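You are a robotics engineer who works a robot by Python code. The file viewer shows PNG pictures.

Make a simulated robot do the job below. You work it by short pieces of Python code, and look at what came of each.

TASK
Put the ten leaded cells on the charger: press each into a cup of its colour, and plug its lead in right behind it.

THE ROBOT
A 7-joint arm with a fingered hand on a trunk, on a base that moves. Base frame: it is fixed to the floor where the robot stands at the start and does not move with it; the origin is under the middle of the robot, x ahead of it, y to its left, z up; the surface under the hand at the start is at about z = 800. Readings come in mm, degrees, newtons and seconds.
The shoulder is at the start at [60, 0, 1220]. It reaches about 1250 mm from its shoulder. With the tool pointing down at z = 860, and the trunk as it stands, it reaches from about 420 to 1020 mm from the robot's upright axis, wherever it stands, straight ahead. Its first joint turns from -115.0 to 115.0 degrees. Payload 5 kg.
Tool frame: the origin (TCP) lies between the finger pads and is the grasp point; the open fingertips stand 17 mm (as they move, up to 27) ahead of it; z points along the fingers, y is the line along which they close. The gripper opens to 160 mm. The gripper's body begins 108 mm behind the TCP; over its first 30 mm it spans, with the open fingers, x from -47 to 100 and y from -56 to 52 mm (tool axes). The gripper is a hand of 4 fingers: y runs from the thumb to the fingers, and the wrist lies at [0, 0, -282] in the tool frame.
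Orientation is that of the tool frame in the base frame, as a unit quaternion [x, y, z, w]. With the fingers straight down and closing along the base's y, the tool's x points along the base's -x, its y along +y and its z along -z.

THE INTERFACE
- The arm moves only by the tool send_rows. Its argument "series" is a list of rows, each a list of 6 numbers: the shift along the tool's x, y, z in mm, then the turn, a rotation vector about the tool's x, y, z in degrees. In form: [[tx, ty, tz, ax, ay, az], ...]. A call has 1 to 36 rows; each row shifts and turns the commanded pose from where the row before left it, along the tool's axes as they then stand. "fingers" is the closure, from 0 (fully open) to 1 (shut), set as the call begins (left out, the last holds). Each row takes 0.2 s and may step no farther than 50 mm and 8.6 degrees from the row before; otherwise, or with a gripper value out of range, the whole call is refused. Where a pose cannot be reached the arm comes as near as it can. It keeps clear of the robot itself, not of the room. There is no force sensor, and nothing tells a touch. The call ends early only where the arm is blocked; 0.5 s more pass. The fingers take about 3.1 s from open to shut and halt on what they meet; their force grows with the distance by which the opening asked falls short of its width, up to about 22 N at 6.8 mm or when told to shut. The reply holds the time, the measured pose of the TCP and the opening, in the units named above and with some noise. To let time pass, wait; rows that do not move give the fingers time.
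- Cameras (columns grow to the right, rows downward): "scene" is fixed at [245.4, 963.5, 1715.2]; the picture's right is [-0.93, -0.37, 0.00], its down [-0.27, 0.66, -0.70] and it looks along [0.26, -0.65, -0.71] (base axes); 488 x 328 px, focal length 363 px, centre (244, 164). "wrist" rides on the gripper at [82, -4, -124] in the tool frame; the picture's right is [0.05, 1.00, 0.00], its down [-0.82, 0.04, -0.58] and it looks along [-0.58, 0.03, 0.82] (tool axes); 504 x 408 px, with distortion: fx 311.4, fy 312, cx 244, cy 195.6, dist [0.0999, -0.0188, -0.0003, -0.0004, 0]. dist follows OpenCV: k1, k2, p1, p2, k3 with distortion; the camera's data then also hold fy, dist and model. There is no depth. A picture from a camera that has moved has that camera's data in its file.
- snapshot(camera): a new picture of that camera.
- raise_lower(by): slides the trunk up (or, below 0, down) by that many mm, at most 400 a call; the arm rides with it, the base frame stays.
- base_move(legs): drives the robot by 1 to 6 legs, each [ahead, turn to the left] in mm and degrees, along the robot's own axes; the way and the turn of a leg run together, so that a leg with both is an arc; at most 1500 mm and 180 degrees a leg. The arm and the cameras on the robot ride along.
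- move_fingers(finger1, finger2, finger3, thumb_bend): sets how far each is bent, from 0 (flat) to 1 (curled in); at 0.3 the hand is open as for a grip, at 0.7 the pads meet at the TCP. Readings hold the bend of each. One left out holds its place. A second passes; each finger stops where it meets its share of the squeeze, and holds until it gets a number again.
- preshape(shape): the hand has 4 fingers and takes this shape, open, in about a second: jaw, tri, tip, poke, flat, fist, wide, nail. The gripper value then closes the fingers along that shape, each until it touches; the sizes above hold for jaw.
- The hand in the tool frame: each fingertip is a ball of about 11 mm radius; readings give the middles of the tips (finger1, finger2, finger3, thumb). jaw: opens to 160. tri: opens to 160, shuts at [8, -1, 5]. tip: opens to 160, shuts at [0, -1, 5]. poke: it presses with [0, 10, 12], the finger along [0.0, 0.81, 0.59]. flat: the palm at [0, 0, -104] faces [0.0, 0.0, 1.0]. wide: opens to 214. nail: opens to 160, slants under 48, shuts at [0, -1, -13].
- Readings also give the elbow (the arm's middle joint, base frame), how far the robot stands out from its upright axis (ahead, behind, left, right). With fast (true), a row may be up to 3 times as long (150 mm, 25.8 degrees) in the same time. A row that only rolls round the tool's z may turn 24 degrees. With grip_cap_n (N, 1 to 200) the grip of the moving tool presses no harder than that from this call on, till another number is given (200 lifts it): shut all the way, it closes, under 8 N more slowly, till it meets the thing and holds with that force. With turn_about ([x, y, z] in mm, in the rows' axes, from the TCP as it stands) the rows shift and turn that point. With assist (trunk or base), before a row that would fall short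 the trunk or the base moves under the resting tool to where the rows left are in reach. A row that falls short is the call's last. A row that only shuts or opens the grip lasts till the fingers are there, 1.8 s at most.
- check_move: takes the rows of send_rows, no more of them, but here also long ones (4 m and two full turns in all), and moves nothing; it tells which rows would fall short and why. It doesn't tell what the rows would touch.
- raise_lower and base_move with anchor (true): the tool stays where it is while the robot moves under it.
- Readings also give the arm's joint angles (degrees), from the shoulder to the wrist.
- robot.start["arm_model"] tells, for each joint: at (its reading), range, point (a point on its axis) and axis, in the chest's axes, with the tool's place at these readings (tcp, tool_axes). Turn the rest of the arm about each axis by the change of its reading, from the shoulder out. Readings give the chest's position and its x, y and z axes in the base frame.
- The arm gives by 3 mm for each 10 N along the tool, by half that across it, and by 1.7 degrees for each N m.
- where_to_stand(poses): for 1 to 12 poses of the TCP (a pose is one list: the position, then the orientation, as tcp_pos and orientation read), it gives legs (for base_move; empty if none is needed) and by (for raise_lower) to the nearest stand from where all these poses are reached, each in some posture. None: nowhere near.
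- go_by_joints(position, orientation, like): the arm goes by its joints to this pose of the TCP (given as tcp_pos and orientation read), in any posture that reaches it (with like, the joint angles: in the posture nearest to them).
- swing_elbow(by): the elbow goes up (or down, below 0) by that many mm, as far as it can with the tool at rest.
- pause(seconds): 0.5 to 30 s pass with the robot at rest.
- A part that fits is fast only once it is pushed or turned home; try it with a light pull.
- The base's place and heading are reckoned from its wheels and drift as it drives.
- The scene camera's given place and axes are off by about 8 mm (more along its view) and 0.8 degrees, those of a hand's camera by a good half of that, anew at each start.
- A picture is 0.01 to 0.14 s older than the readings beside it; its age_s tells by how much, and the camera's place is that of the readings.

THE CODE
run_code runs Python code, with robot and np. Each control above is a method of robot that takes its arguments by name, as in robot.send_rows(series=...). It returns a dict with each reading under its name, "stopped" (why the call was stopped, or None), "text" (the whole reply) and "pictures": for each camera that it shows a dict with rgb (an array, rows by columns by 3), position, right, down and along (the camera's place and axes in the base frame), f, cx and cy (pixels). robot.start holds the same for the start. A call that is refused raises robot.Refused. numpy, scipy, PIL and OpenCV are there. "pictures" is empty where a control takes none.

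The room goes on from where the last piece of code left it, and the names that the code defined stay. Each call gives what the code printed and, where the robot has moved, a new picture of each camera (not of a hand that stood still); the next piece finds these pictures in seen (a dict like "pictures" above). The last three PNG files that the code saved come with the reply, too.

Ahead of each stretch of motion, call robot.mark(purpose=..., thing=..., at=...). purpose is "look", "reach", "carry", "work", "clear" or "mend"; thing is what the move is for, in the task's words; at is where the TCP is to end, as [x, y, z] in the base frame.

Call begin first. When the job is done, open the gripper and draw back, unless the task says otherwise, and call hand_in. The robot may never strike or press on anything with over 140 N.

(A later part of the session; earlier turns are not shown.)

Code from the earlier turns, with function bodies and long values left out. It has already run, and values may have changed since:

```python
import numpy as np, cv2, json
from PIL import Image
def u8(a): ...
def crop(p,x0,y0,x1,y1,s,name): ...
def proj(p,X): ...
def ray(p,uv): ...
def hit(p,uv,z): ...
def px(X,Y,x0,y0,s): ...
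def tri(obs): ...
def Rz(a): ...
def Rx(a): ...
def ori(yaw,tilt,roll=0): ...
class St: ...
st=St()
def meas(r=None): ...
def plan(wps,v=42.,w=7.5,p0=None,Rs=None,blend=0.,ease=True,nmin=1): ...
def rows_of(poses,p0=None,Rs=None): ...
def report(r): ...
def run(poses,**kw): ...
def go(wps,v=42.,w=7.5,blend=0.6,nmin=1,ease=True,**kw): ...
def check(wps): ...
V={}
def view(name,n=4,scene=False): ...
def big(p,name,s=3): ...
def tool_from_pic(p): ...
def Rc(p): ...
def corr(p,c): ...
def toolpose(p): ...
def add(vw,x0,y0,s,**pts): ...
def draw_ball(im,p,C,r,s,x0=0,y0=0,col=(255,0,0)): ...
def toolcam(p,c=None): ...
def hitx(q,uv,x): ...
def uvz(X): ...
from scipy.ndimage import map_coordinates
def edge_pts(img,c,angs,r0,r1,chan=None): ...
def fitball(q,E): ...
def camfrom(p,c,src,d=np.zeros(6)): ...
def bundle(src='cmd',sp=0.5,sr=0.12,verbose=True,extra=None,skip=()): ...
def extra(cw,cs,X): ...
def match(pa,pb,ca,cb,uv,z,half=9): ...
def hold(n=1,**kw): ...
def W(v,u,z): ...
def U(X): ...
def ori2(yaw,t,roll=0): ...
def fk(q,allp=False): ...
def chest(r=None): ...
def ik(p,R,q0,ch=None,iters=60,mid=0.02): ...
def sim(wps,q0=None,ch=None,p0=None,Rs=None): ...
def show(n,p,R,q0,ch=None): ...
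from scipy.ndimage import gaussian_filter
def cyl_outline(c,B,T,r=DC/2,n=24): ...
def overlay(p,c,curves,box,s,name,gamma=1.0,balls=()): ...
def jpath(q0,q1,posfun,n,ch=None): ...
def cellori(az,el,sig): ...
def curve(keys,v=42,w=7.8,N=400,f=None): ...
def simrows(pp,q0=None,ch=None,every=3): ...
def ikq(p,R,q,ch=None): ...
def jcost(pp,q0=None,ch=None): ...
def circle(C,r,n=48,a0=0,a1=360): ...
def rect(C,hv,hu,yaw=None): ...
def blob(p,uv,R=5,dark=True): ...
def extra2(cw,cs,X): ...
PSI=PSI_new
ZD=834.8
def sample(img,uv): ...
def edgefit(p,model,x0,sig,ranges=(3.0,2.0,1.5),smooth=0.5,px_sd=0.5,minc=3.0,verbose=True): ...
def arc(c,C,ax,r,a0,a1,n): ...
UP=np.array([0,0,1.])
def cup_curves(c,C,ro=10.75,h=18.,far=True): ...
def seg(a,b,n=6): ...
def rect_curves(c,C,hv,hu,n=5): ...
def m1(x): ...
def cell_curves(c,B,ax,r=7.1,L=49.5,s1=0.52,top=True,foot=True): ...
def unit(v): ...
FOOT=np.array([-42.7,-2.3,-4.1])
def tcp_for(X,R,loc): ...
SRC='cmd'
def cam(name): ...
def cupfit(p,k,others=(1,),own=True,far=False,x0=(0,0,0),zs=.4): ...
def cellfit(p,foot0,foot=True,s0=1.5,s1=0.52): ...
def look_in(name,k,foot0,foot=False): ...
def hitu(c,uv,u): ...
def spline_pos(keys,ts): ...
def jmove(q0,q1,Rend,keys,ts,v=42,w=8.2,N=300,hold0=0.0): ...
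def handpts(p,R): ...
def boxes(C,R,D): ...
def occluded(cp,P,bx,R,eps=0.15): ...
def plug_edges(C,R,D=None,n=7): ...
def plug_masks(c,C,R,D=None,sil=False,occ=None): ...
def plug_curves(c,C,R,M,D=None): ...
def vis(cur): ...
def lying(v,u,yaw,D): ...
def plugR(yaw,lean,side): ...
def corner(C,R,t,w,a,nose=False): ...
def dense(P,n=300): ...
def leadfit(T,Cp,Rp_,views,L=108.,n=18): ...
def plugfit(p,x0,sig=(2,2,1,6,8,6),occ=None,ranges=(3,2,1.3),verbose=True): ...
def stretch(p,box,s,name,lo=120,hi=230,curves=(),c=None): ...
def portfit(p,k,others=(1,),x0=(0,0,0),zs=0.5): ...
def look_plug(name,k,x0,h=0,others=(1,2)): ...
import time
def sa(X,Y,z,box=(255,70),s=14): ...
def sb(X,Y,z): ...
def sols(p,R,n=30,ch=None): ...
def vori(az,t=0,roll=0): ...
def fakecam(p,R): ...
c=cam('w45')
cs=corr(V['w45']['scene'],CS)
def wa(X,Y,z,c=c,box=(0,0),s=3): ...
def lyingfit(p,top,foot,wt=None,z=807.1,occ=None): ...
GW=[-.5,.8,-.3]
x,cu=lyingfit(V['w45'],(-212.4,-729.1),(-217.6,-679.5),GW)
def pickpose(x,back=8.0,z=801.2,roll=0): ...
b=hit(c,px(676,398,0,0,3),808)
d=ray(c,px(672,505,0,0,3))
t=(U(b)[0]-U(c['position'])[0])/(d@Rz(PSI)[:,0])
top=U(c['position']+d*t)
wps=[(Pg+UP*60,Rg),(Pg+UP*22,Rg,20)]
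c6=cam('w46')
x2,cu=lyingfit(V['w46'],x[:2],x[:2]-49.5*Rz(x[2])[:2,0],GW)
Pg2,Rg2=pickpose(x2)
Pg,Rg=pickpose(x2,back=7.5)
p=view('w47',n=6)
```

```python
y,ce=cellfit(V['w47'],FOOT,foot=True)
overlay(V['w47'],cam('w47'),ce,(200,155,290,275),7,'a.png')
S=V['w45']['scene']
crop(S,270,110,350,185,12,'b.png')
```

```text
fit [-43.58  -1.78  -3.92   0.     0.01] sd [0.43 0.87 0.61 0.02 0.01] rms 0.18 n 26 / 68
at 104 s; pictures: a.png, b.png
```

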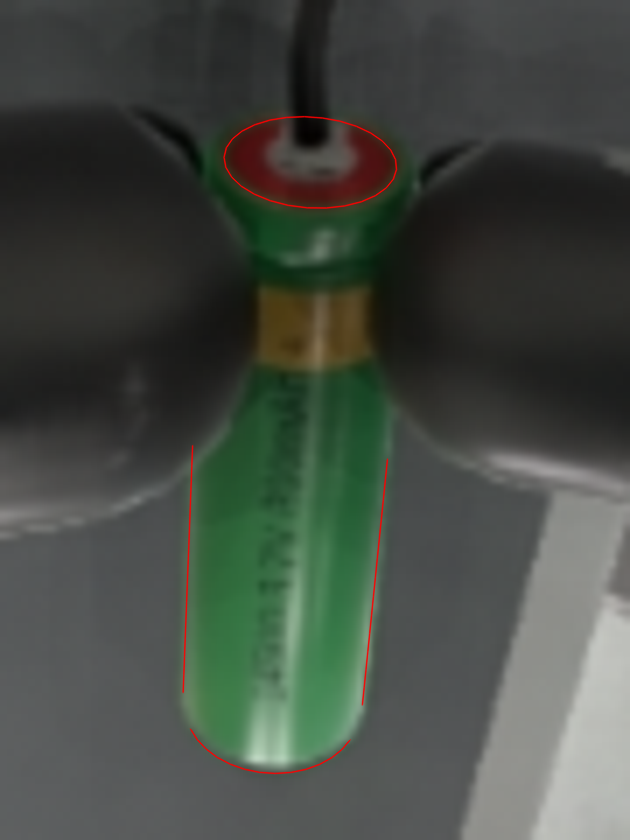

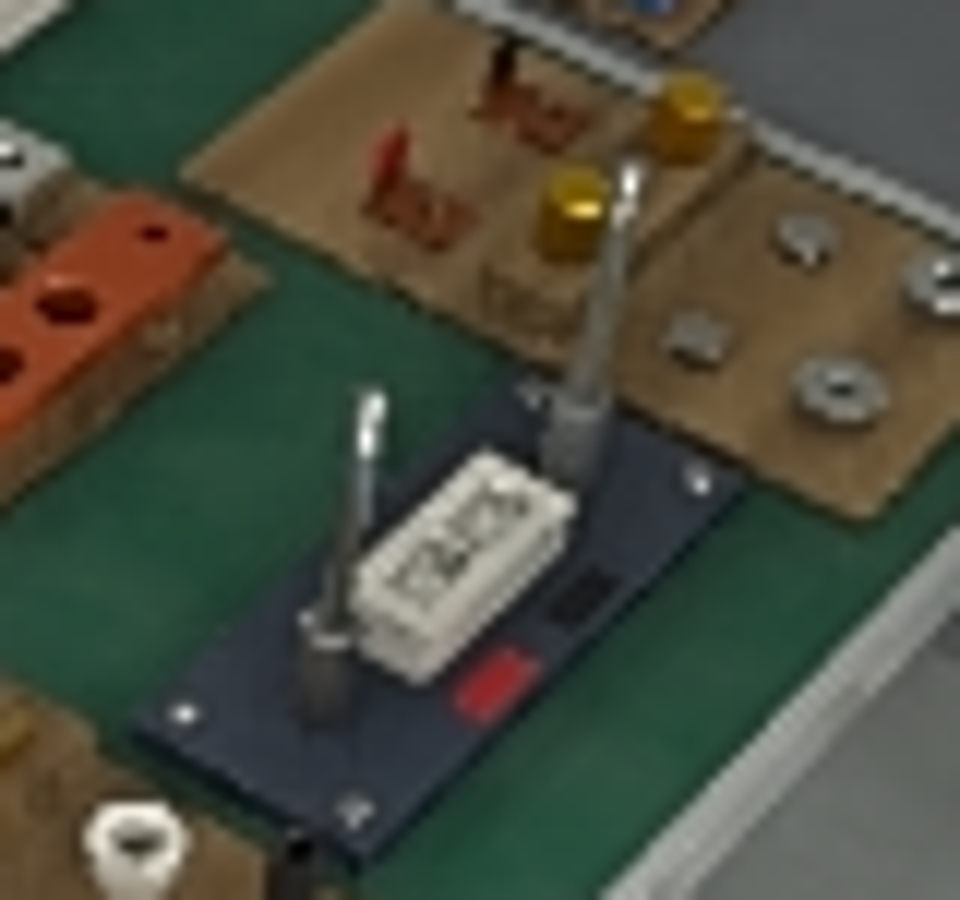

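```python
FT=y[:3].copy()
for b_,t_ in (((322,705),(372,392)),((572,465),(630,165))):
    b=U(hit(cs,px(*b_,270,110,12),808)); print(b,hitu(cs,px(*t_,270,110,12),b[1]))
a=U(st.p)
keys=[[*a,-85.3,0,0],[a[0]+3,a[1]+3,905,-83,4,-10],[-160,-620,1020,-65,14,-25],[-70,-280,1050,-25,48,-25],[-8,30,985,3,85,-25],[0,44,935,5,90,-25]]
pp=curve(keys,v=46,w=8.0); cst,E,Q=jcost(pp); print(len(pp),cst,E)
for (a_,R_),q in zip(pp[::2],Q[1::2]): print(np.round(U(a_)),np.round(q),np.round(U(handpts(a_,R_))[:,2].min()))
print(np.round(Q[-1]))
print(robot.check_move(series=rows_of(pp))['text'])
```

```text
[-144.63 -271.45  808.  ] [-145.23 -271.45  929.57]
[-143.91 -409.5   808.  ] [-143.35 -409.5   925.17]
23 4084.606458407071 0.6131626973799832
[-215. -723.  843.] [  76.   39.   10.  142.  -88.    8. -147.] 856.0
[-207. -713.  932.] [  80.   29.   26.  142.  -59.   31. -170.] 940.0
[-178. -660.  998.] [  72.   23.   35.  142.  -53.   46. -170.] 1002.0
[-147. -582. 1027.] [  60.   20.   42.  144.  -55.   52. -159.] 1030.0
[-121. -497. 1039.] [  46.   22.   48.  146.  -60.   58. -145.] 1041.0
[-100. -409. 1046.] [  31.   27.   50.  144.  -64.   68. -132.] 1048.0
[ -79. -321. 1050.] [  15.   33.   50.  140.  -69.   78. -122.] 1051.0
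[ -60. -233. 1049.] [   1.   40.   46.  134.  -75.   88. -116.] 1050.0
[ -44. -145. 1040.] [ -11.   46.   41.  127.  -81.   95. -112.] 1042.0
[ -29.  -57. 1024.] [ -22.   53.   35.  119.  -88.  101. -110.] 1011.0
[-11.  24. 991.] [ -32.   61.   26.  109.  -97.  105. -107.] 960.0
[  0.  44. 935.] [ -38.   69.   18.  103. -100.  106. -102.] 895.0
[ -38.   69.   18.  103. -100.  106. -102.]
every row is in reach
fingertips at the last pose, as now bent (base frame): [[582.0, 228.0, 966.0], [626.0, 305.0, 936.0], [571.0, 224.0, 906.0], [642.0, 331.0, 936.0]]
at 104 s; pictures: scene, wrist
```

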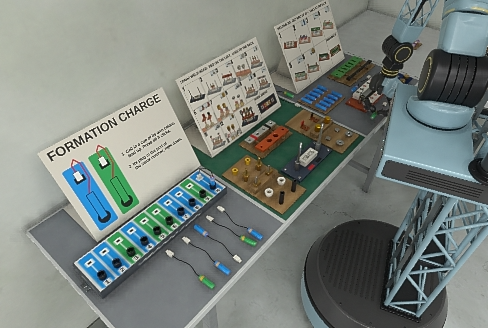

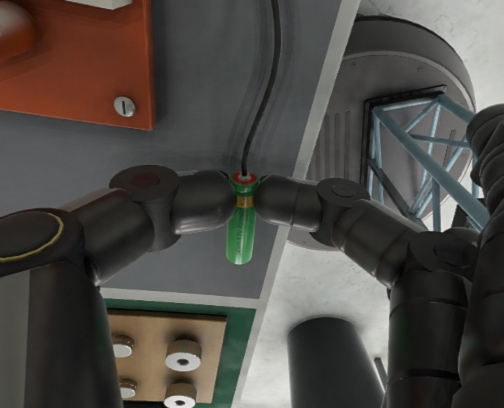

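```python
keys=[[*a,-85.3,0,0],[a[0]+4,a[1]+4,905,-85,3,-7],[-140,-630,1020,-72,14,-23],[-40,-290,1050,-27,48,-25],[-6,28,990,3,85,-25],[0,44,935,5,90,-25]]
pp=curve(keys,v=45,w=7.8); cst,E,Q=jcost(pp); print(len(pp),cst,E,Q.min(0).round(),Q.max(0).round())
r=robot.check_move(series=rows_of(pp)); assert 'every row is in reach' in r['text']
run(pp); time.sleep(1.0)
p=view('w48',n=4,scene=True); big(p,'a.png',2); crop(p['scene'],160,130,240,220,11,'b.png')
```

```text
24 4048.9771426910374 1.9305146725490705 [ -38.   23.   10.  103. -104.    8. -171.] [  84.   69.   49.  143.  -50.  107. -102.]
t 109.3 stop None tcp [641.7 309.9 935.5] err [-0.61  0.09  0.5 ] rot err [-0.4   0.23  0.08] w 5.7 J [-34.5, 70.1, 22.8, 102.7, -103.0, 109.7, -102.6]
at 110 s; pictures: scene, wrist, a.png, b.png
```

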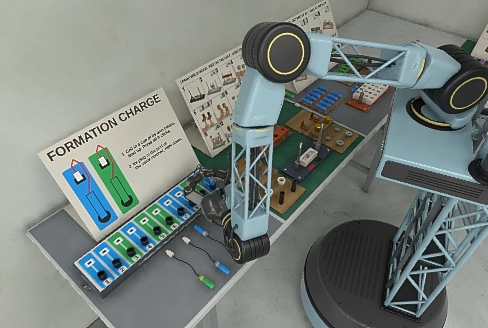

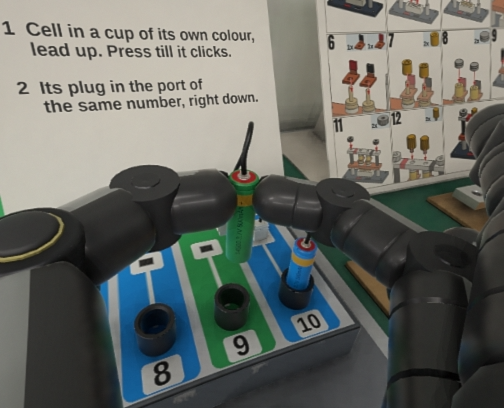

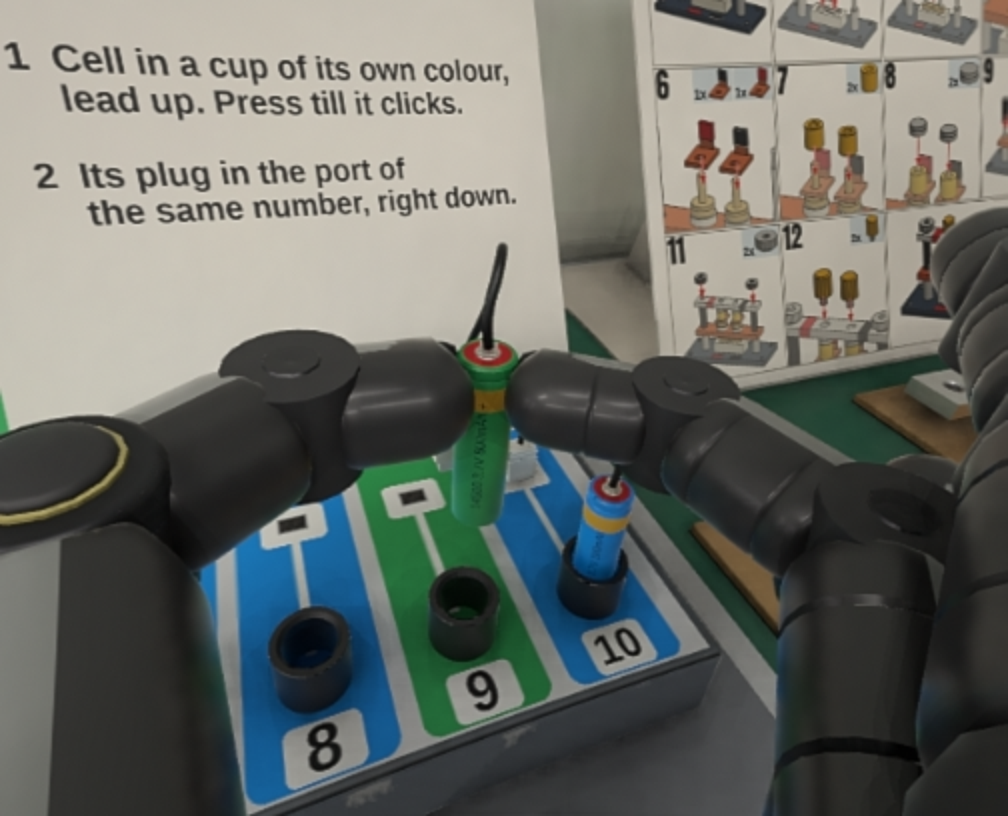

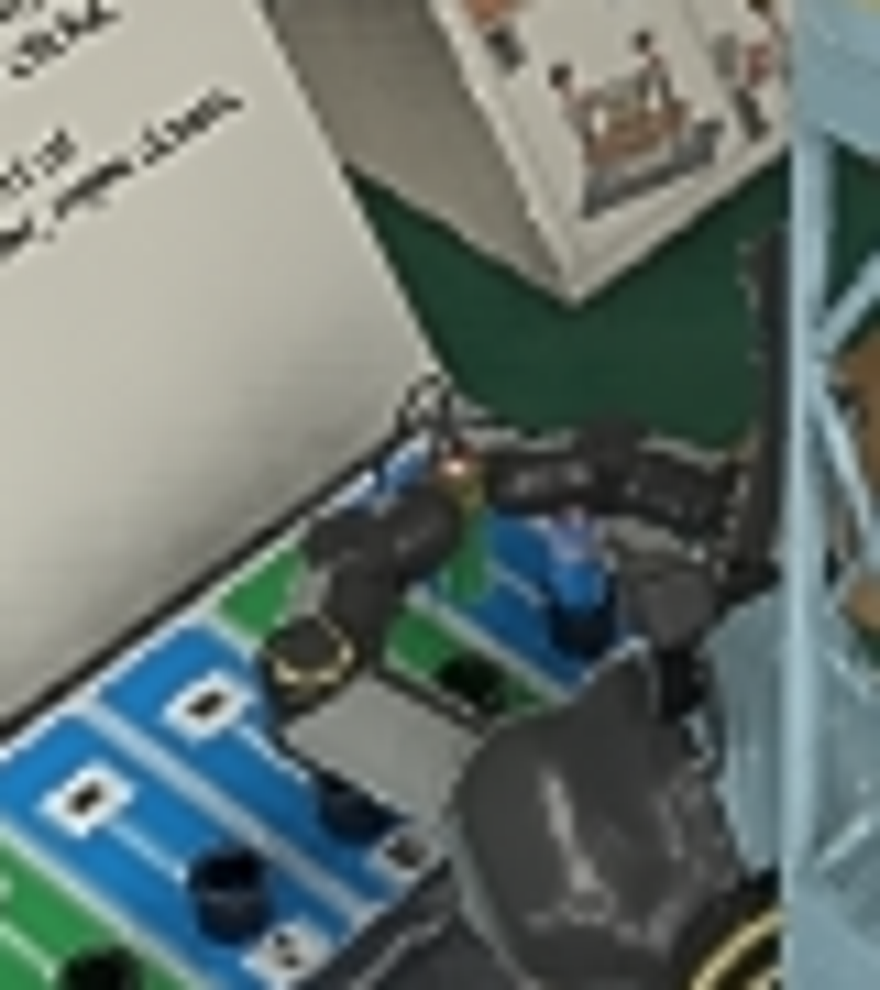

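```python
p=V['w48']; c=cam(p)
xc,cu=cupfit(p,1,others=(1,),far=True,zs=1.5); y,ce=cellfit(p,FT,foot=True)
overlay(p,c,cu+ce,(120,160,330,370),5,'a.png',0.7)
print(U(st.p+st.R@y[:3])-xc-[0,46,ZD])
```

```text
fit [ 1.12  1.78 -0.96] sd [0.2  0.06 0.29] rms 0.42 n 106 / 112
fit [-43.57  -2.1   -3.17   0.     0.01] sd [0.49 0.15 0.61 0.   0.01] rms 0.39 n 53 / 68
[-3.38 -0.72 57.59]
at 110 s; pictures: a.png
```

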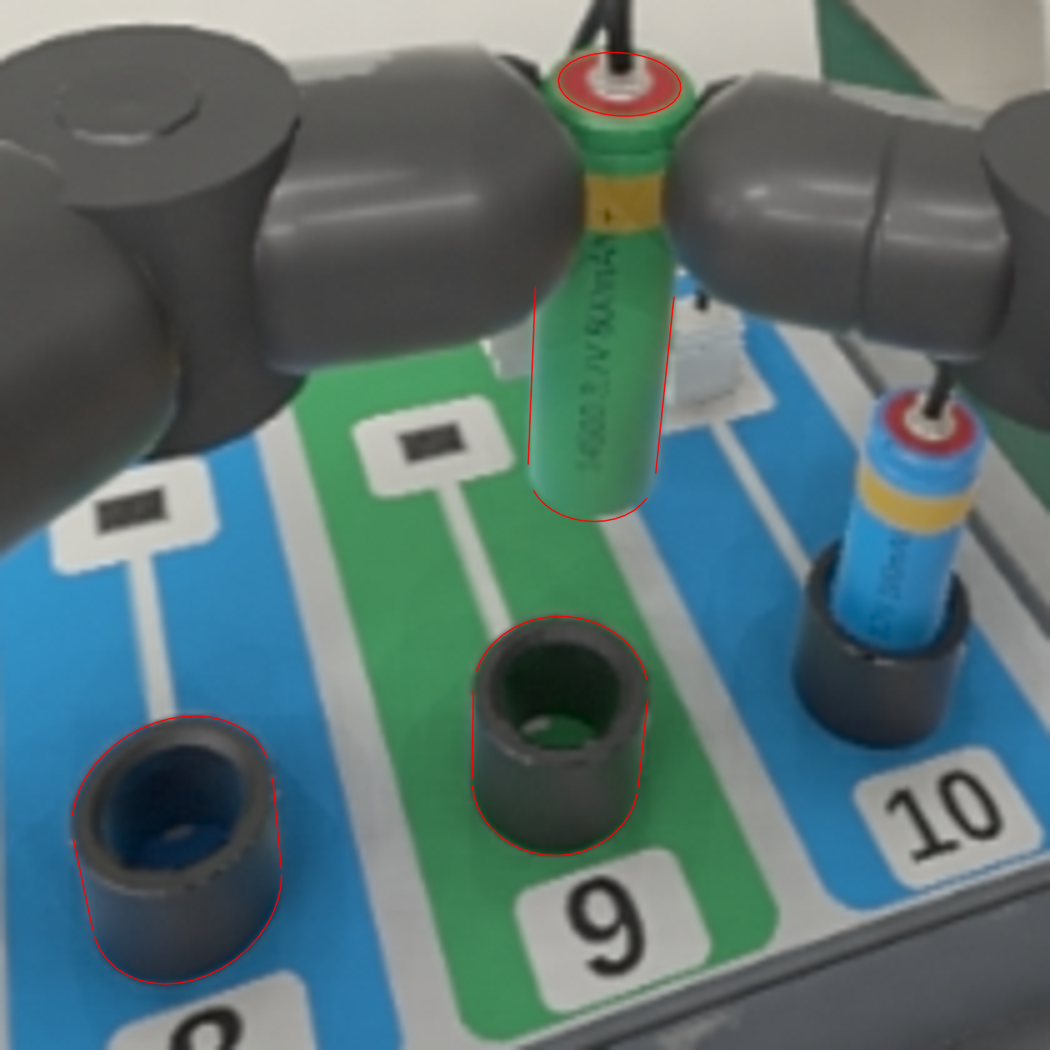

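```python
FT=np.array([-43.5,-2.1,-3.8])
def inspose(k,xc,h,phi,F):
    R=ori2(PSI-phi,90); return tcp_for(W(*(xc+[0,46*k,ZD+h])),R,F),R
P1,R1=inspose(1,xc,36,8,FT); P2,_=inspose(1,xc,20.5,8,FT)
go([(P1,R1,20),(P2,R1,9)],w=6); time.sleep(0.6)
def look_in(name,k,F,foot=False,x0=(0,0,0),others=(1,)):
    p=view(name,n=4,scene=True); c=cam(p)
    x,cu=cupfit(p,k,others=others,zs=2,x0=x0); y,ce=cellfit(p,F,foot=foot); tp,tR=p[SRC]; print('foot rel deck',U(tp+tR@y[:3])-x-[0,46*k,ZD],'with F',U(tp+tR@F)-x-[0,46*k,ZD])
    overlay(p,c,cu+ce,(120,80,330,330),4,'a.png',0.7); return x,y
xc2,y=look_in('w49',1,FT,x0=xc)
```

```text
t 111.3 stop None tcp [647.3 308.  898.6] err [ 0.27 -1.49  0.76] rot err [ 0.    0.1  -0.06] w 5.7 J [-43.5, 69.9, 9.6, 108.1, -107.5, 98.1, -94.9]
fit [ 0.76  1.72 -1.4 ] sd [0.24 0.06 0.31] rms 0.44 n 85 / 92
fit [-43.48  -1.74  -3.77  -0.     0.02] sd [0.42 0.26 0.57 0.01 0.01] rms 0.51 n 46 / 54
foot rel deck [ 0.34 -0.3  20.95] with F [ 0.36  0.06 20.93]
at 111 s; pictures: scene, wrist, a.png
```

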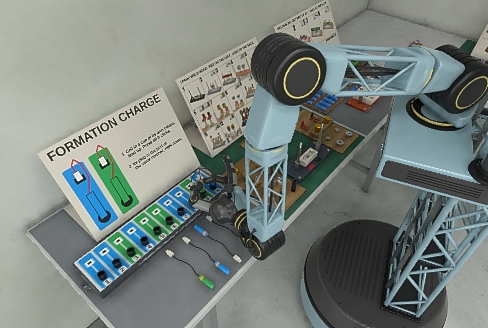

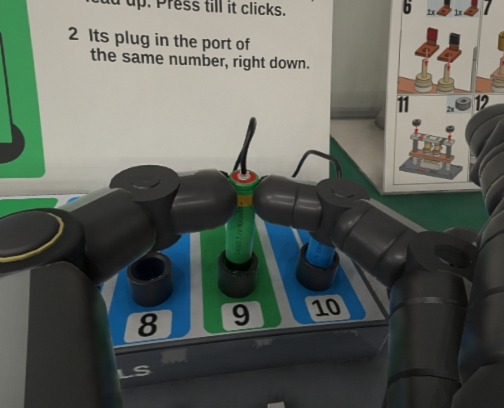

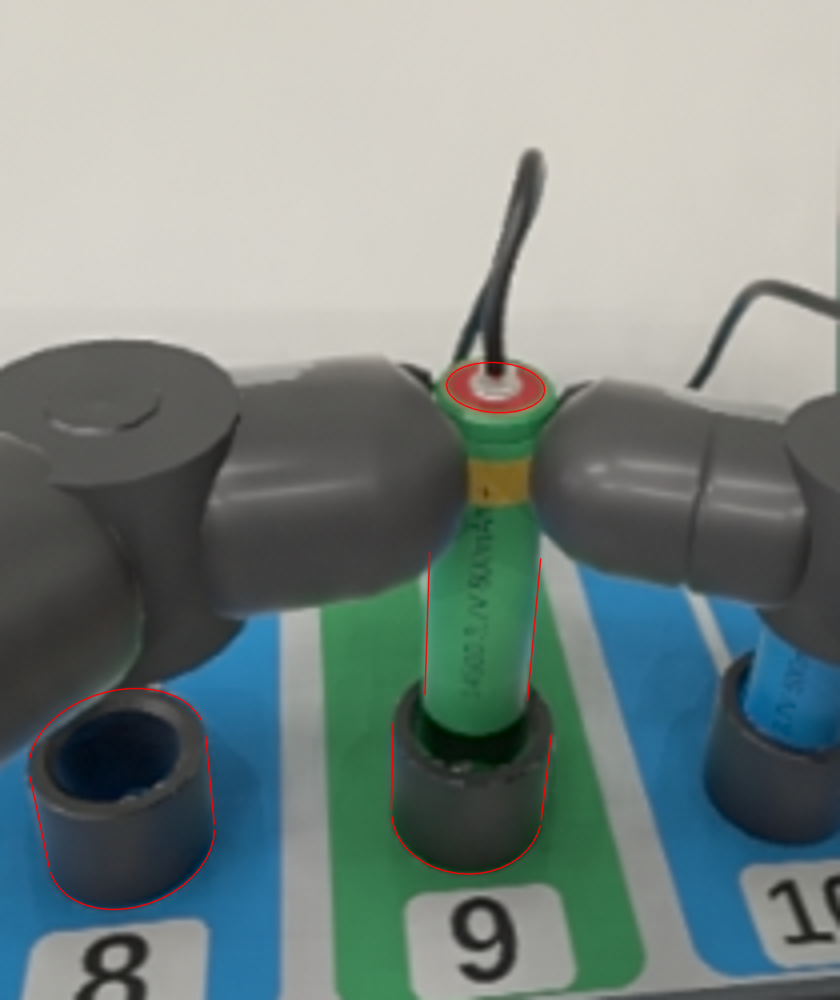

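```python
xc=(xc+xc2)/2
Pa,R1=inspose(1,xc2,9,8,FT); Pb,_=inspose(1,xc2,-4.5,8,FT)
robot.mark(purpose='work',thing='press the green cell into cup 9',at=[float(v) for v in Pb])
go([(Pa,R1)],v=6,ease=False)
run([(Pa,R1)]+plan([(Pb,R1)],v=3.5,ease=False),fingers=1.0,grip_cap_n=15); time.sleep(0.5)
xc3,y=look_in('w50',1,FT,x0=xc2+[0,0,-3]); print(st.last['fingertips'])
```

```text
t 111.9 stop None tcp [646.8 308.8 887.8] err [ 0.13 -0.75  1.9 ] rot err [-0.16  0.1  -0.06] w 5.7 J [-43.8, 71.1, 9.4, 107.2, -107.4, 98.0, -94.5]
t 113.4 stop None tcp [645.6 308.8 874.9] err [-1.07 -0.75  2.5 ] rot err [-0.06  0.    0.  ] w 3.4 J [-44.1, 72.5, 9.1, 106.2, -107.3, 98.0, -94.0]
fit [ 1.99  1.86 -3.25] sd [0.4  0.08 0.47] rms 0.47 n 56 / 92
fit [-43.84  -2.39  -4.03   0.01  -0.04] sd [0.77 0.55 0.65 0.01 0.02] rms 0.59 n 26 / 54
foot rel deck [-1.42  0.18 -2.98] with F [-1.24 -0.14 -2.64]
[[30.5, 93.7, 4.0], [-0.3, 12.5, -11.2], [-29.7, 102.4, 2.0], [-0.6, -16.9, -12.9]]
at 113 s; pictures: scene, wrist, a.png
```

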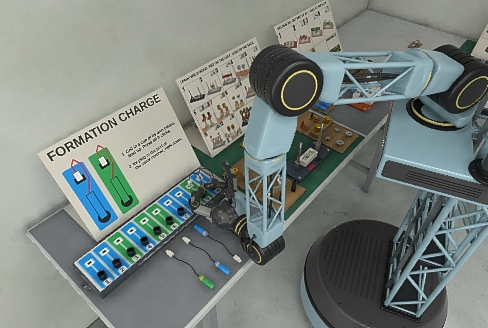

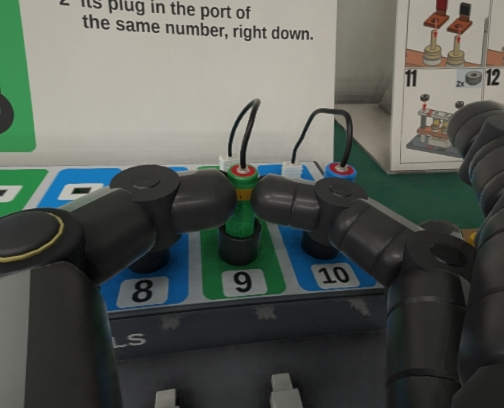

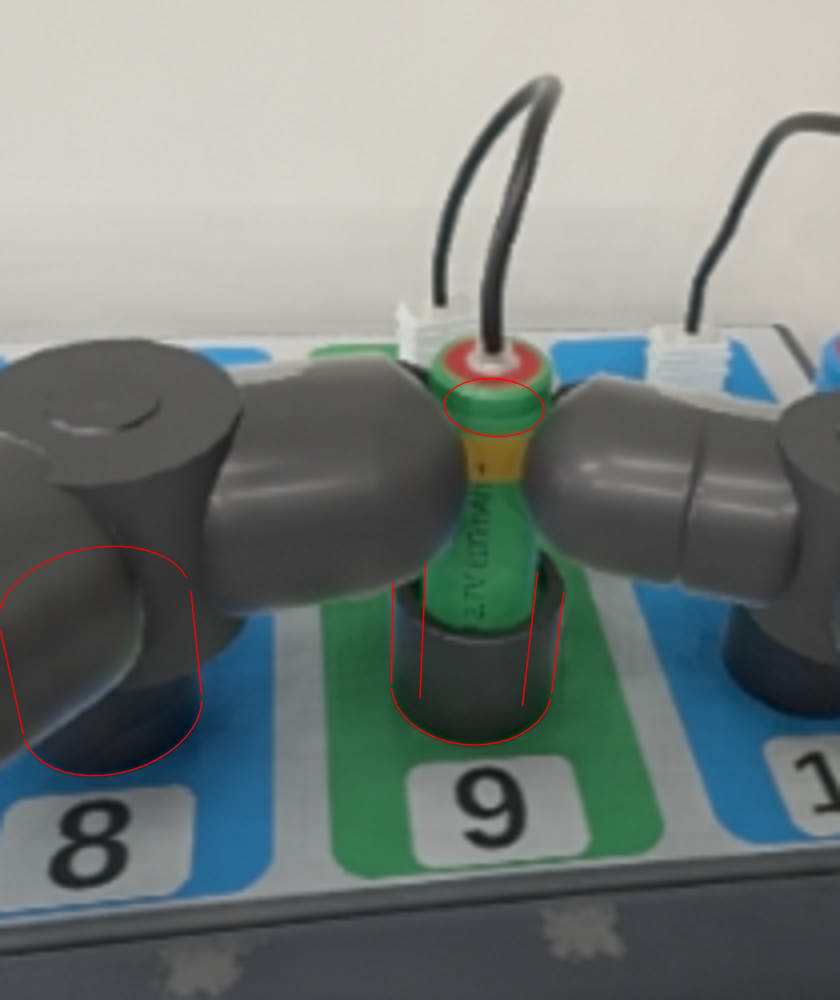

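```python
p=V['w50']; c=cam(p)
def topfit(p,k,xc,h0=48.5,dv=0.4):
    c=cam(p)
    def m(x): return [(c,arc(c,W(*(xc+[x[0],46*k+x[1],ZD+x[2]])),UP,5.55,0,360,36),np.abs(np.linspace(0,360,36)-180)>25,[.6,-.3,-.3])]
    red=gaussian_filter(p['rgb']@np.array([.6,-.3,-.3]),0.6)
    def sc(h,du):
        C=W(*(xc+[0,46*k+du,ZD+h])); return np.mean(map_coordinates(red,proj(c,circle(C,4.3,24))[:,::-1].T,order=1))
    _,h,du=max((sc(h,du),h,du) for h in np.arange(h0-4,h0+10,.5) for du in np.arange(-2,2.1,.5))
    x=edgefit(p,m,[0,du,h],[dv,1.5,3],ranges=(2,1.5,1.2)); return x,[X for _,X,_,_ in m(x)]
x9,c9=topfit(p,1,xc3); x10,c10=topfit(p,0,xc3)
overlay(p,c,c9+c10,(200,140,370,280),7,'a.png',0.7)
for n in V:
    if n[0]=='w' and 'cmd' in V[n] and abs(V[n]['cmd'][1][2,0]-1)<0.02: print(n,np.round(U(V[n]['cmd'][0]),1),V[n]['width'])
```

```text
fit [ 0.49 -0.01 49.75] sd [0.68 0.15 0.42] rms 0.27 n 32 / 32
fit [ 0.34 -0.52 49.2 ] sd [0.54 0.33 0.34] rms 0.27 n 32 / 32
w16 [  1.9  -4.7 925. ] 6.3
w17 [  1.9  -4.4 898. ] 6.3
w18 [  3.1  -3.3 883. ] 6.2
w19 [  3.1  -3.3 875. ] 4.5
w20 [  3.1  -3.3 872. ] 4.5
w21 [  3.1  -3.3 869.6] 4.5
w22 [  3.1  -3.3 874.4] 4.2
w23 [  3.1  -3.3 873.4] 23.9
w48 [  0.  44. 935.] 5.7
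w49 [  4.6  45.2 897.8] 5.7
w50 [  4.2  45.1 872.4] 3.4
at 113 s; pictures: a.png
```

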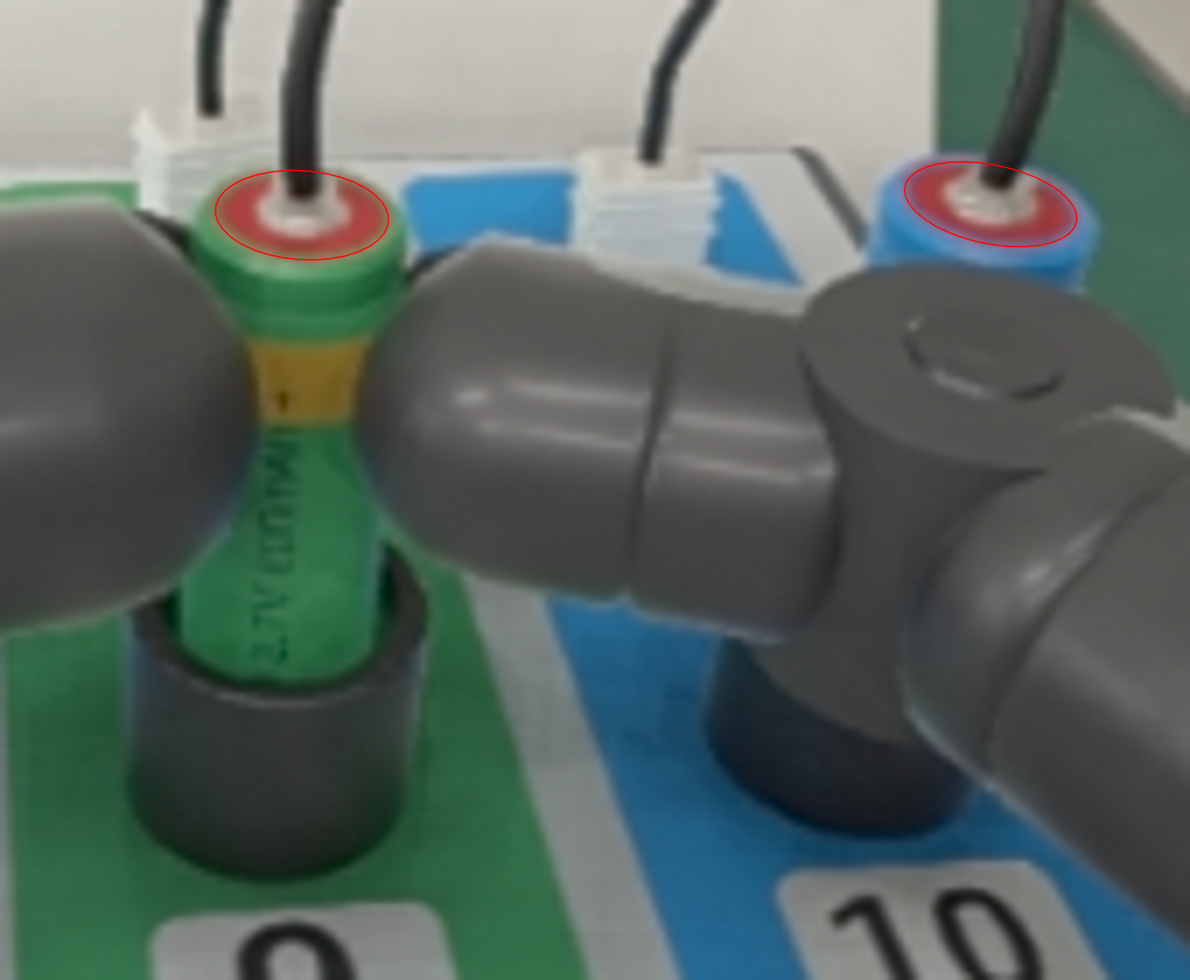

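```python
go([(st.p-UP*2.5,st.R)]); time.sleep(0.5)
p=view('w51',n=6); c=cam(p)
xc4,cu=cupfit(p,1,others=(),zs=2,x0=xc3+[0,0,-2])
x9,c9=topfit(p,1,xc4); x10,c10=topfit(p,0,xc4)
ims=[u8(255*(V[n]['rgb']/255)**0.7)[155:275,205:275] for n in ['w21','w50','w51']]
Image.fromarray(np.hstack(ims)).resize((210*7,120*7),Image.BICUBIC).save('a.png')
```

```text
t 114.2 stop None tcp [646.9 308.3 873.6] err [ 0.23 -1.25  3.7 ] rot err [-0.08  0.08  0.02] w 3.5 J [-44.1, 72.7, 9.1, 106.1, -107.4, 97.9, -93.9]
fit [ 4.29  1.47 -6.44] sd [1.01 0.21 1.15] rms 0.43 n 35 / 36
fit [ 0.15  0.   51.13] sd [0.42 0.1  0.26] rms 0.2 n 32 / 32
fit [ 0.04 -1.08 50.5 ] sd [0.38 0.23 0.24] rms 0.14 n 32 / 32
at 114 s; pictures: scene, wrist, a.png
```

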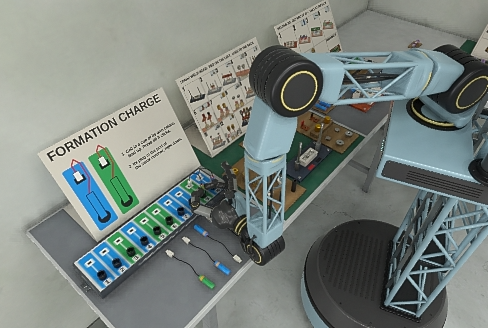

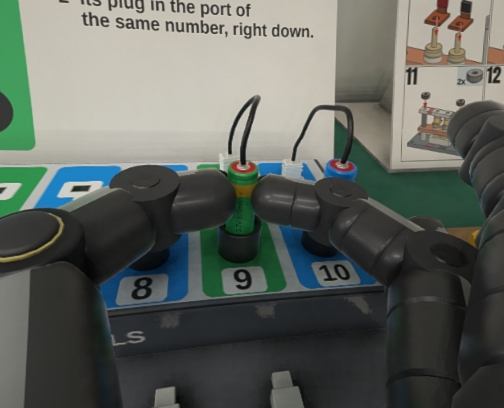

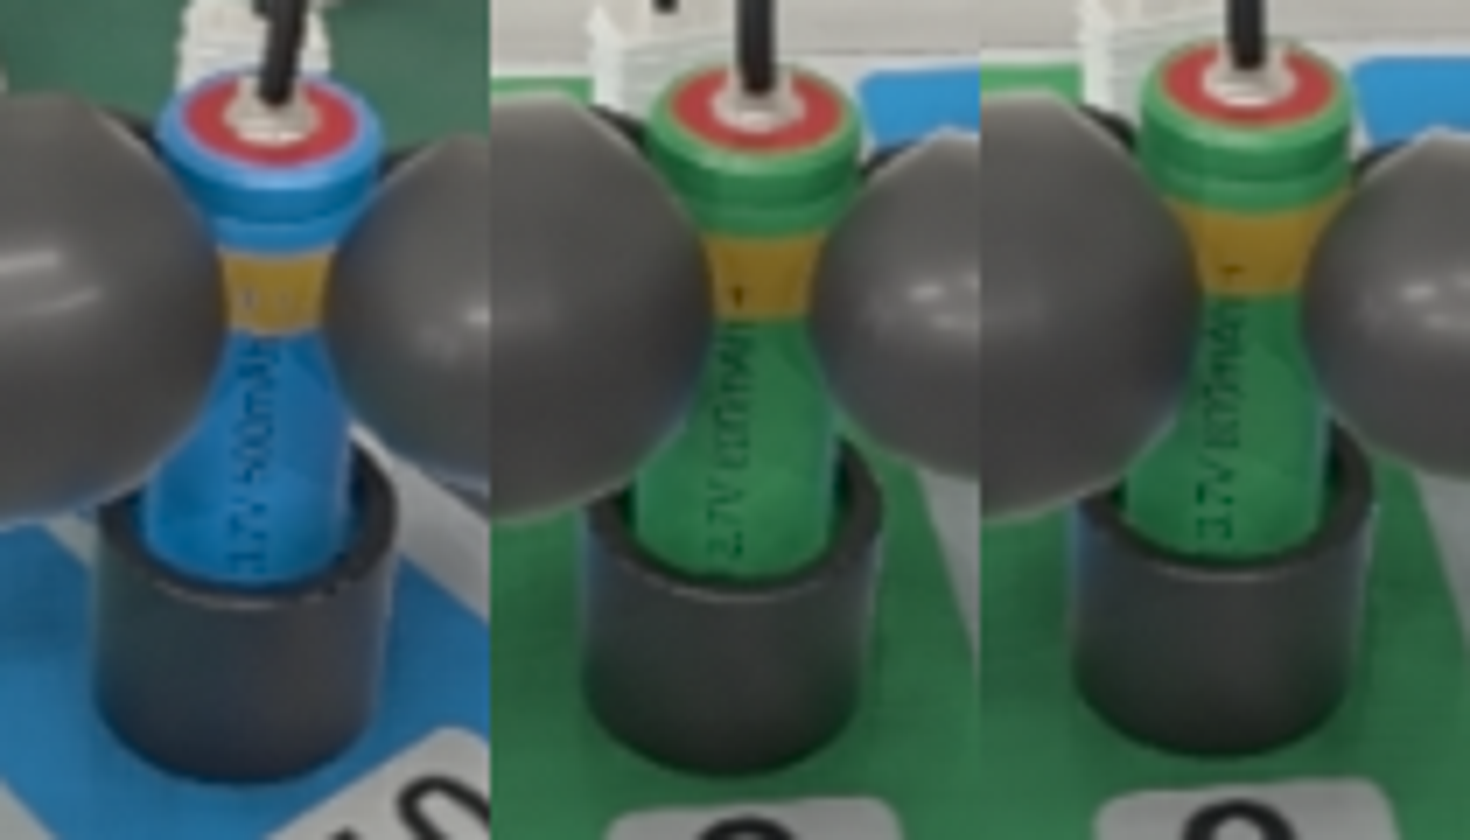

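```python
run([(st.p.copy(),st.R)]*2+[(st.p-UP*2,st.R)],fingers=1.0,grip_cap_n=25); time.sleep(0.5)
p=view('w52',n=6); c=cam(p)
xc4,cu=cupfit(p,1,others=(),zs=2,x0=xc3+[0,0,-3])
x9,c9=topfit(p,1,xc4); x10,c10=topfit(p,0,xc4)
ims=[u8(255*(V[n]['rgb']/255)**0.7)[150:275,205:275] for n in ['w21','w51','w52']]
Image.fromarray(np.hstack(ims)).resize((210*7,125*7),Image.BICUBIC).save('a.png')
```

```text
t 114.9 stop None tcp [647.  308.4 873.4] err [ 0.33 -1.15  5.5 ] rot err [-0.14  0.18 -0.04] w 2.5 J [-44.1, 72.8, 9.1, 106.0, -107.4, 97.9, -94.0]
fit [ 3.87  1.47 -7.5 ] sd [0.99 0.21 1.13] rms 0.4 n 33 / 36
fit [ 0.23 -0.03 50.95] sd [0.46 0.11 0.28] rms 0.22 n 32 / 32
fit [ 0.04 -1.02 50.24] sd [0.38 0.23 0.23] rms 0.16 n 32 / 32
at 115 s; pictures: scene, wrist, a.png
```

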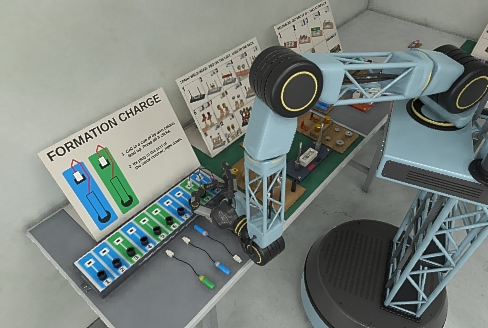

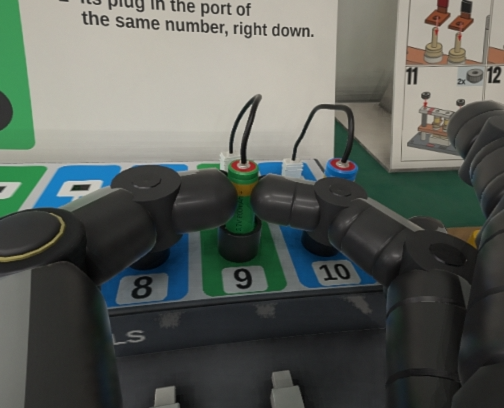

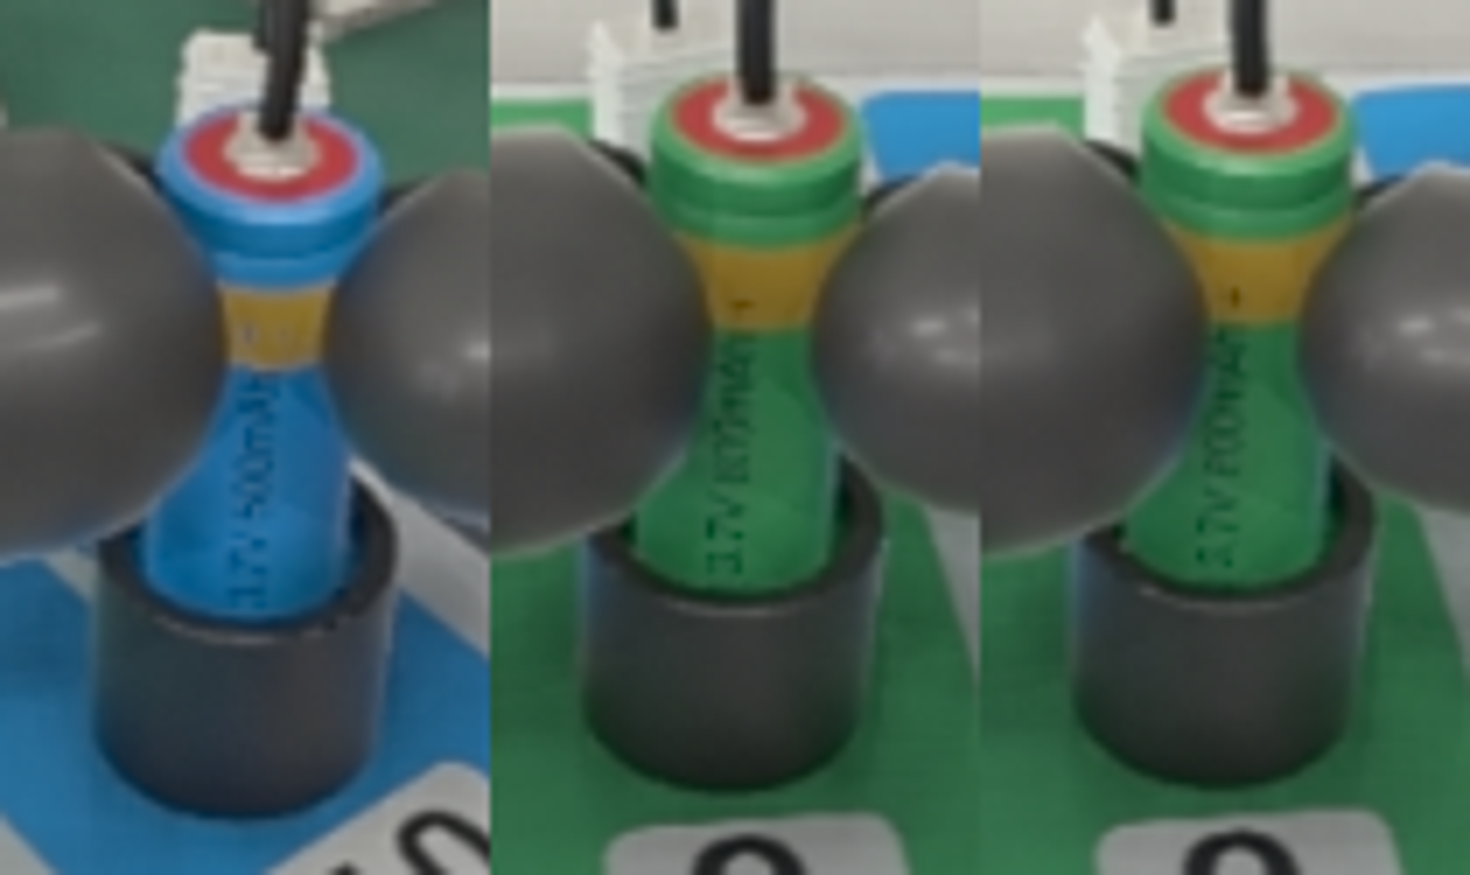

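```python
tgt=st.p.copy(); tgt[2]=874.4
robot.mark(purpose='work',thing='light pull on the green cell in cup 9',at=[float(x) for x in tgt])
go([(tgt,st.R)],v=3.5,ease=False); time.sleep(0.5)
p=view('w53',n=6); c=cam(p)
xc4,cu=cupfit(p,1,others=(),zs=2,x0=xc3+[0,0,2])
x9,c9=topfit(p,1,xc4); x10,c10=topfit(p,0,xc4)
ims=[u8(255*(V[n]['rgb']/255)**0.7)[150:275,205:275] for n in ['w22','w52','w53']]
Image.fromarray(np.hstack(ims)).resize((210*7,125*7),Image.BICUBIC).save('a.png')
```

```text
t 115.8 stop None tcp [646.9 308.4 873.7] err [ 0.23 -1.15 -0.7 ] rot err [ 0.02 -0.14 -0.12] w 2.2 J [-44.2, 72.5, 9.1, 106.3, -107.3, 97.7, -94.0]
fit [ 4.98  1.29 -2.36] sd [0.96 0.2  1.09] rms 0.4 n 35 / 36
fit [ 0.1  -0.03 51.69] sd [0.4  0.1  0.24] rms 0.17 n 32 / 32
fit [-0.03 -1.56 50.59] sd [0.38 0.23 0.24] rms 0.18 n 32 / 32
at 116 s; pictures: scene, wrist, a.png
```

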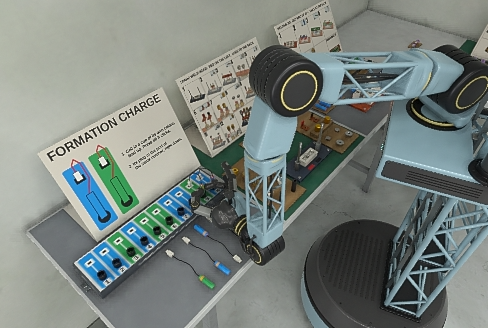

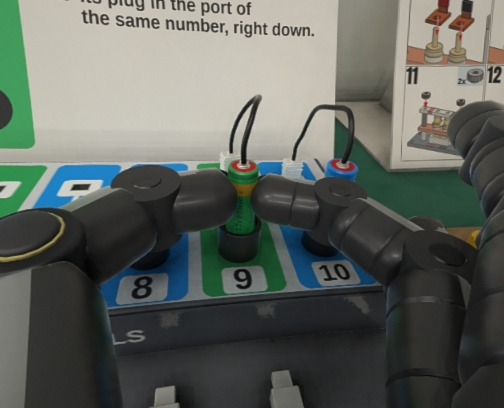

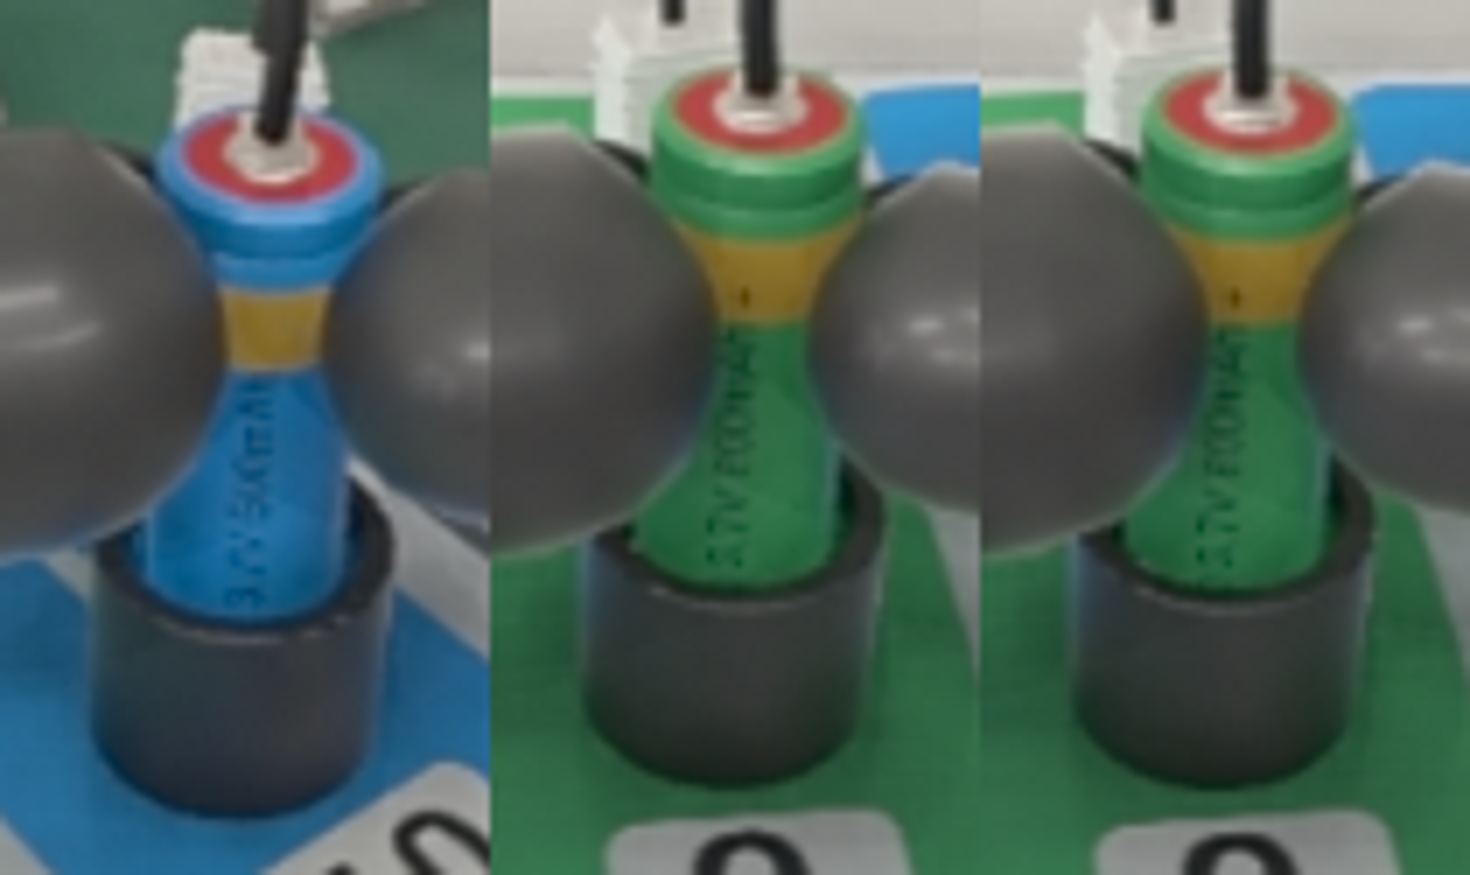

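```python
def segs(pts,n=3):
    pts=np.array(pts,float); return np.vstack([a+(b-a)*t for a,b in zip(pts,pts[1:]) for t in np.linspace(0,1,n,endpoint=False)]+[pts[-1]])
HM=np.vstack([segs([[0,-24,-14,11],[0,-51,-25,12],[0,-72,-57,13],[0,-45,-110,15]]),segs([[0,22,-12,11],[0,46,-22,10],[0,66,-52,12],[0,45,-105,13]])]+
  [segs([[s,125,-15,11],[s,105,-35,11],[s,80,-65,12],[s,45,-105,13]]) for s in (30,-30)]+
  [np.array([[x_,y_,z_,15] for x_ in (-33,0,33) for y_ in (-41,0,38) for z_ in (-122,-155)]+[[85,y_,-128,17] for y_ in (-12,6)]+[[0,0,z_,50] for z_ in (-200,-240,-282)],float)])
def boxd(X,lo,hi): 
    d=np.maximum(np.array(lo)-X,X-np.array(hi)); return np.linalg.norm(np.maximum(d,0),axis=1)+np.minimum(d.max(1),0)
TS=np.tan(np.radians(29))
def wedge(X,u0,u1,v0=127):
    f=(v0+(X[:,2]-800)*TS-X[:,0])*np.cos(np.radians(29)); d=np.stack([f,np.maximum(u0-X[:,1],X[:,1]-u1),X[:,2]-1062,X[:,0]-322],1)
    return np.linalg.norm(np.maximum(d,0),axis=1)+np.minimum(d.max(1),0)
def clear(p,R,kf,H=None):
    H=HM if H is None else H; X=U(p+H[:,:3]@R.T); r=H[:,3]
    D={'sign':wedge(X,-66,357),'b2':wedge(X,-538,-125),'b3':wedge(X,-1085,-660),'leads':boxd(X,[-8,-10,800],[72,46*kf+10,918]),'cups':boxd(X,[-11,-11,800],[11,425,853]),
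       'deck':boxd(X,[-31,-32,700],[96,446,835]),'table':boxd(X,[-255,-1150,700],[320,474,800]),'posts':boxd(X,[-152,-420,800],[-136,-260,930])}
    return {k:round(float((d-r).min())) for k,d in D.items()}
def worst(pp,kf):
    C=[clear(a,b,kf) for a,b in pp]; return {k:(min(c[k] for c in C),int(np.argmin([c[k] for c in C]))) for k in C[0]}
q0=np.array(st.last['joint angles']); k=1
Rend=plugR(0,0,0); Pend=W(58,46*k+2,935)
q1=show('plug',Pend,Rend,[-20,39,7,108,-17,33,5])
P0=st.p-UP*1.2
keys=[P0,P0-st.R[:,2]*24+UP*22,W(-25,46*k+10,965),W(25,46*k+8,975),Pend]
pp=jmove(q0,q1,Rend,keys,[0,.1,.35,.7,1],hold0=0.08); cst,E,Q=jcost(pp); print(len(pp),cst,E)
for i,((a,b),q) in enumerate(zip(pp,Q[1:])):
    if i%2==0 or i==len(pp)-1: print(i,np.round(U(a)),np.round(q),clear(a,b,k))
```

```text
plug [-10.  46.  21.  97. -23.  41. -30.] 0.0 0.0 elbow [ 439.   83. 1536.]
24 894.6716375667331 0.009499423799226317
0 [ -9.  46. 882.] [ -46.   71.    9.  107. -106.   98.  -94.] {'sign': 157, 'b2': 169, 'b3': 599, 'leads': 5, 'cups': 20, 'deck': 28, 'table': 32, 'posts': 197}
2 [-22.  51. 913.] [-45.  66.  13. 105. -96.  95. -92.] {'sign': 181, 'b2': 210, 'b3': 627, 'leads': 18, 'cups': 54, 'deck': 50, 'table': 57, 'posts': 192}
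4 [-24.  54. 944.] [-42.  62.  16. 101. -85.  93. -90.] {'sign': 196, 'b2': 247, 'b3': 652, 'leads': 33, 'cups': 83, 'deck': 75, 'table': 74, 'posts': 201}
6 [-25.  56. 964.] [-40.  58.  18.  97. -76.  91. -86.] {'sign': 201, 'b2': 278, 'b3': 679, 'leads': 47, 'cups': 102, 'deck': 95, 'table': 83, 'posts': 219}
8 [-21.  56. 969.] [-37.  57.  19.  93. -67.  89. -81.] {'sign': 196, 'b2': 280, 'b3': 705, 'leads': 48, 'cups': 105, 'deck': 99, 'table': 82, 'posts': 243}
10 [ -9.  56. 972.] [-33.  55.  20.  90. -60.  85. -75.] {'sign': 184, 'b2': 268, 'b3': 732, 'leads': 45, 'cups': 100, 'deck': 92, 'table': 85, 'posts': 274}
12 [  6.  55. 974.] [-29.  54.  21.  87. -53.  82. -69.] {'sign': 170, 'b2': 250, 'b3': 734, 'leads': 43, 'cups': 84, 'deck': 80, 'table': 93, 'posts': 307}
14 [ 20.  54. 975.] [-25.  52.  21.  86. -46.  77. -62.] {'sign': 158, 'b2': 231, 'b3': 716, 'leads': 46, 'cups': 69, 'deck': 75, 'table': 104, 'posts': 341}
16 [ 31.  53. 974.] [-21.  51.  22.  86. -40.  72. -54.] {'sign': 151, 'b2': 215, 'b3': 699, 'leads': 48, 'cups': 66, 'deck': 82, 'table': 117, 'posts': 349}
18 [ 40.  52. 966.] [-17.  49.  22.  88. -35.  64. -46.] {'sign': 144, 'b2': 200, 'b3': 679, 'leads': 44, 'cups': 74, 'deck': 92, 'table': 127, 'posts': 338}
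20 [ 49.  50. 954.] [-13.  48.  22.  92. -30.  55. -38.] {'sign': 133, 'b2': 185, 'b3': 659, 'leads': 36, 'cups': 83, 'deck': 99, 'table': 134, 'posts': 324}
22 [ 56.  48. 938.] [-10.  47.  22.  96. -25.  44. -30.] {'sign': 102, 'b2': 173, 'b3': 644, 'leads': 24, 'cups': 86, 'deck': 103, 'table': 138, 'posts': 303}
23 [ 58.  48. 935.] [ -9.  46.  22.  97. -24.  42. -29.] {'sign': 96, 'b2': 171, 'b3': 641, 'leads': 20, 'cups': 87, 'deck': 101, 'table': 136, 'posts': 299}
at 116 s; pictures: none, as the robot has not moved
```

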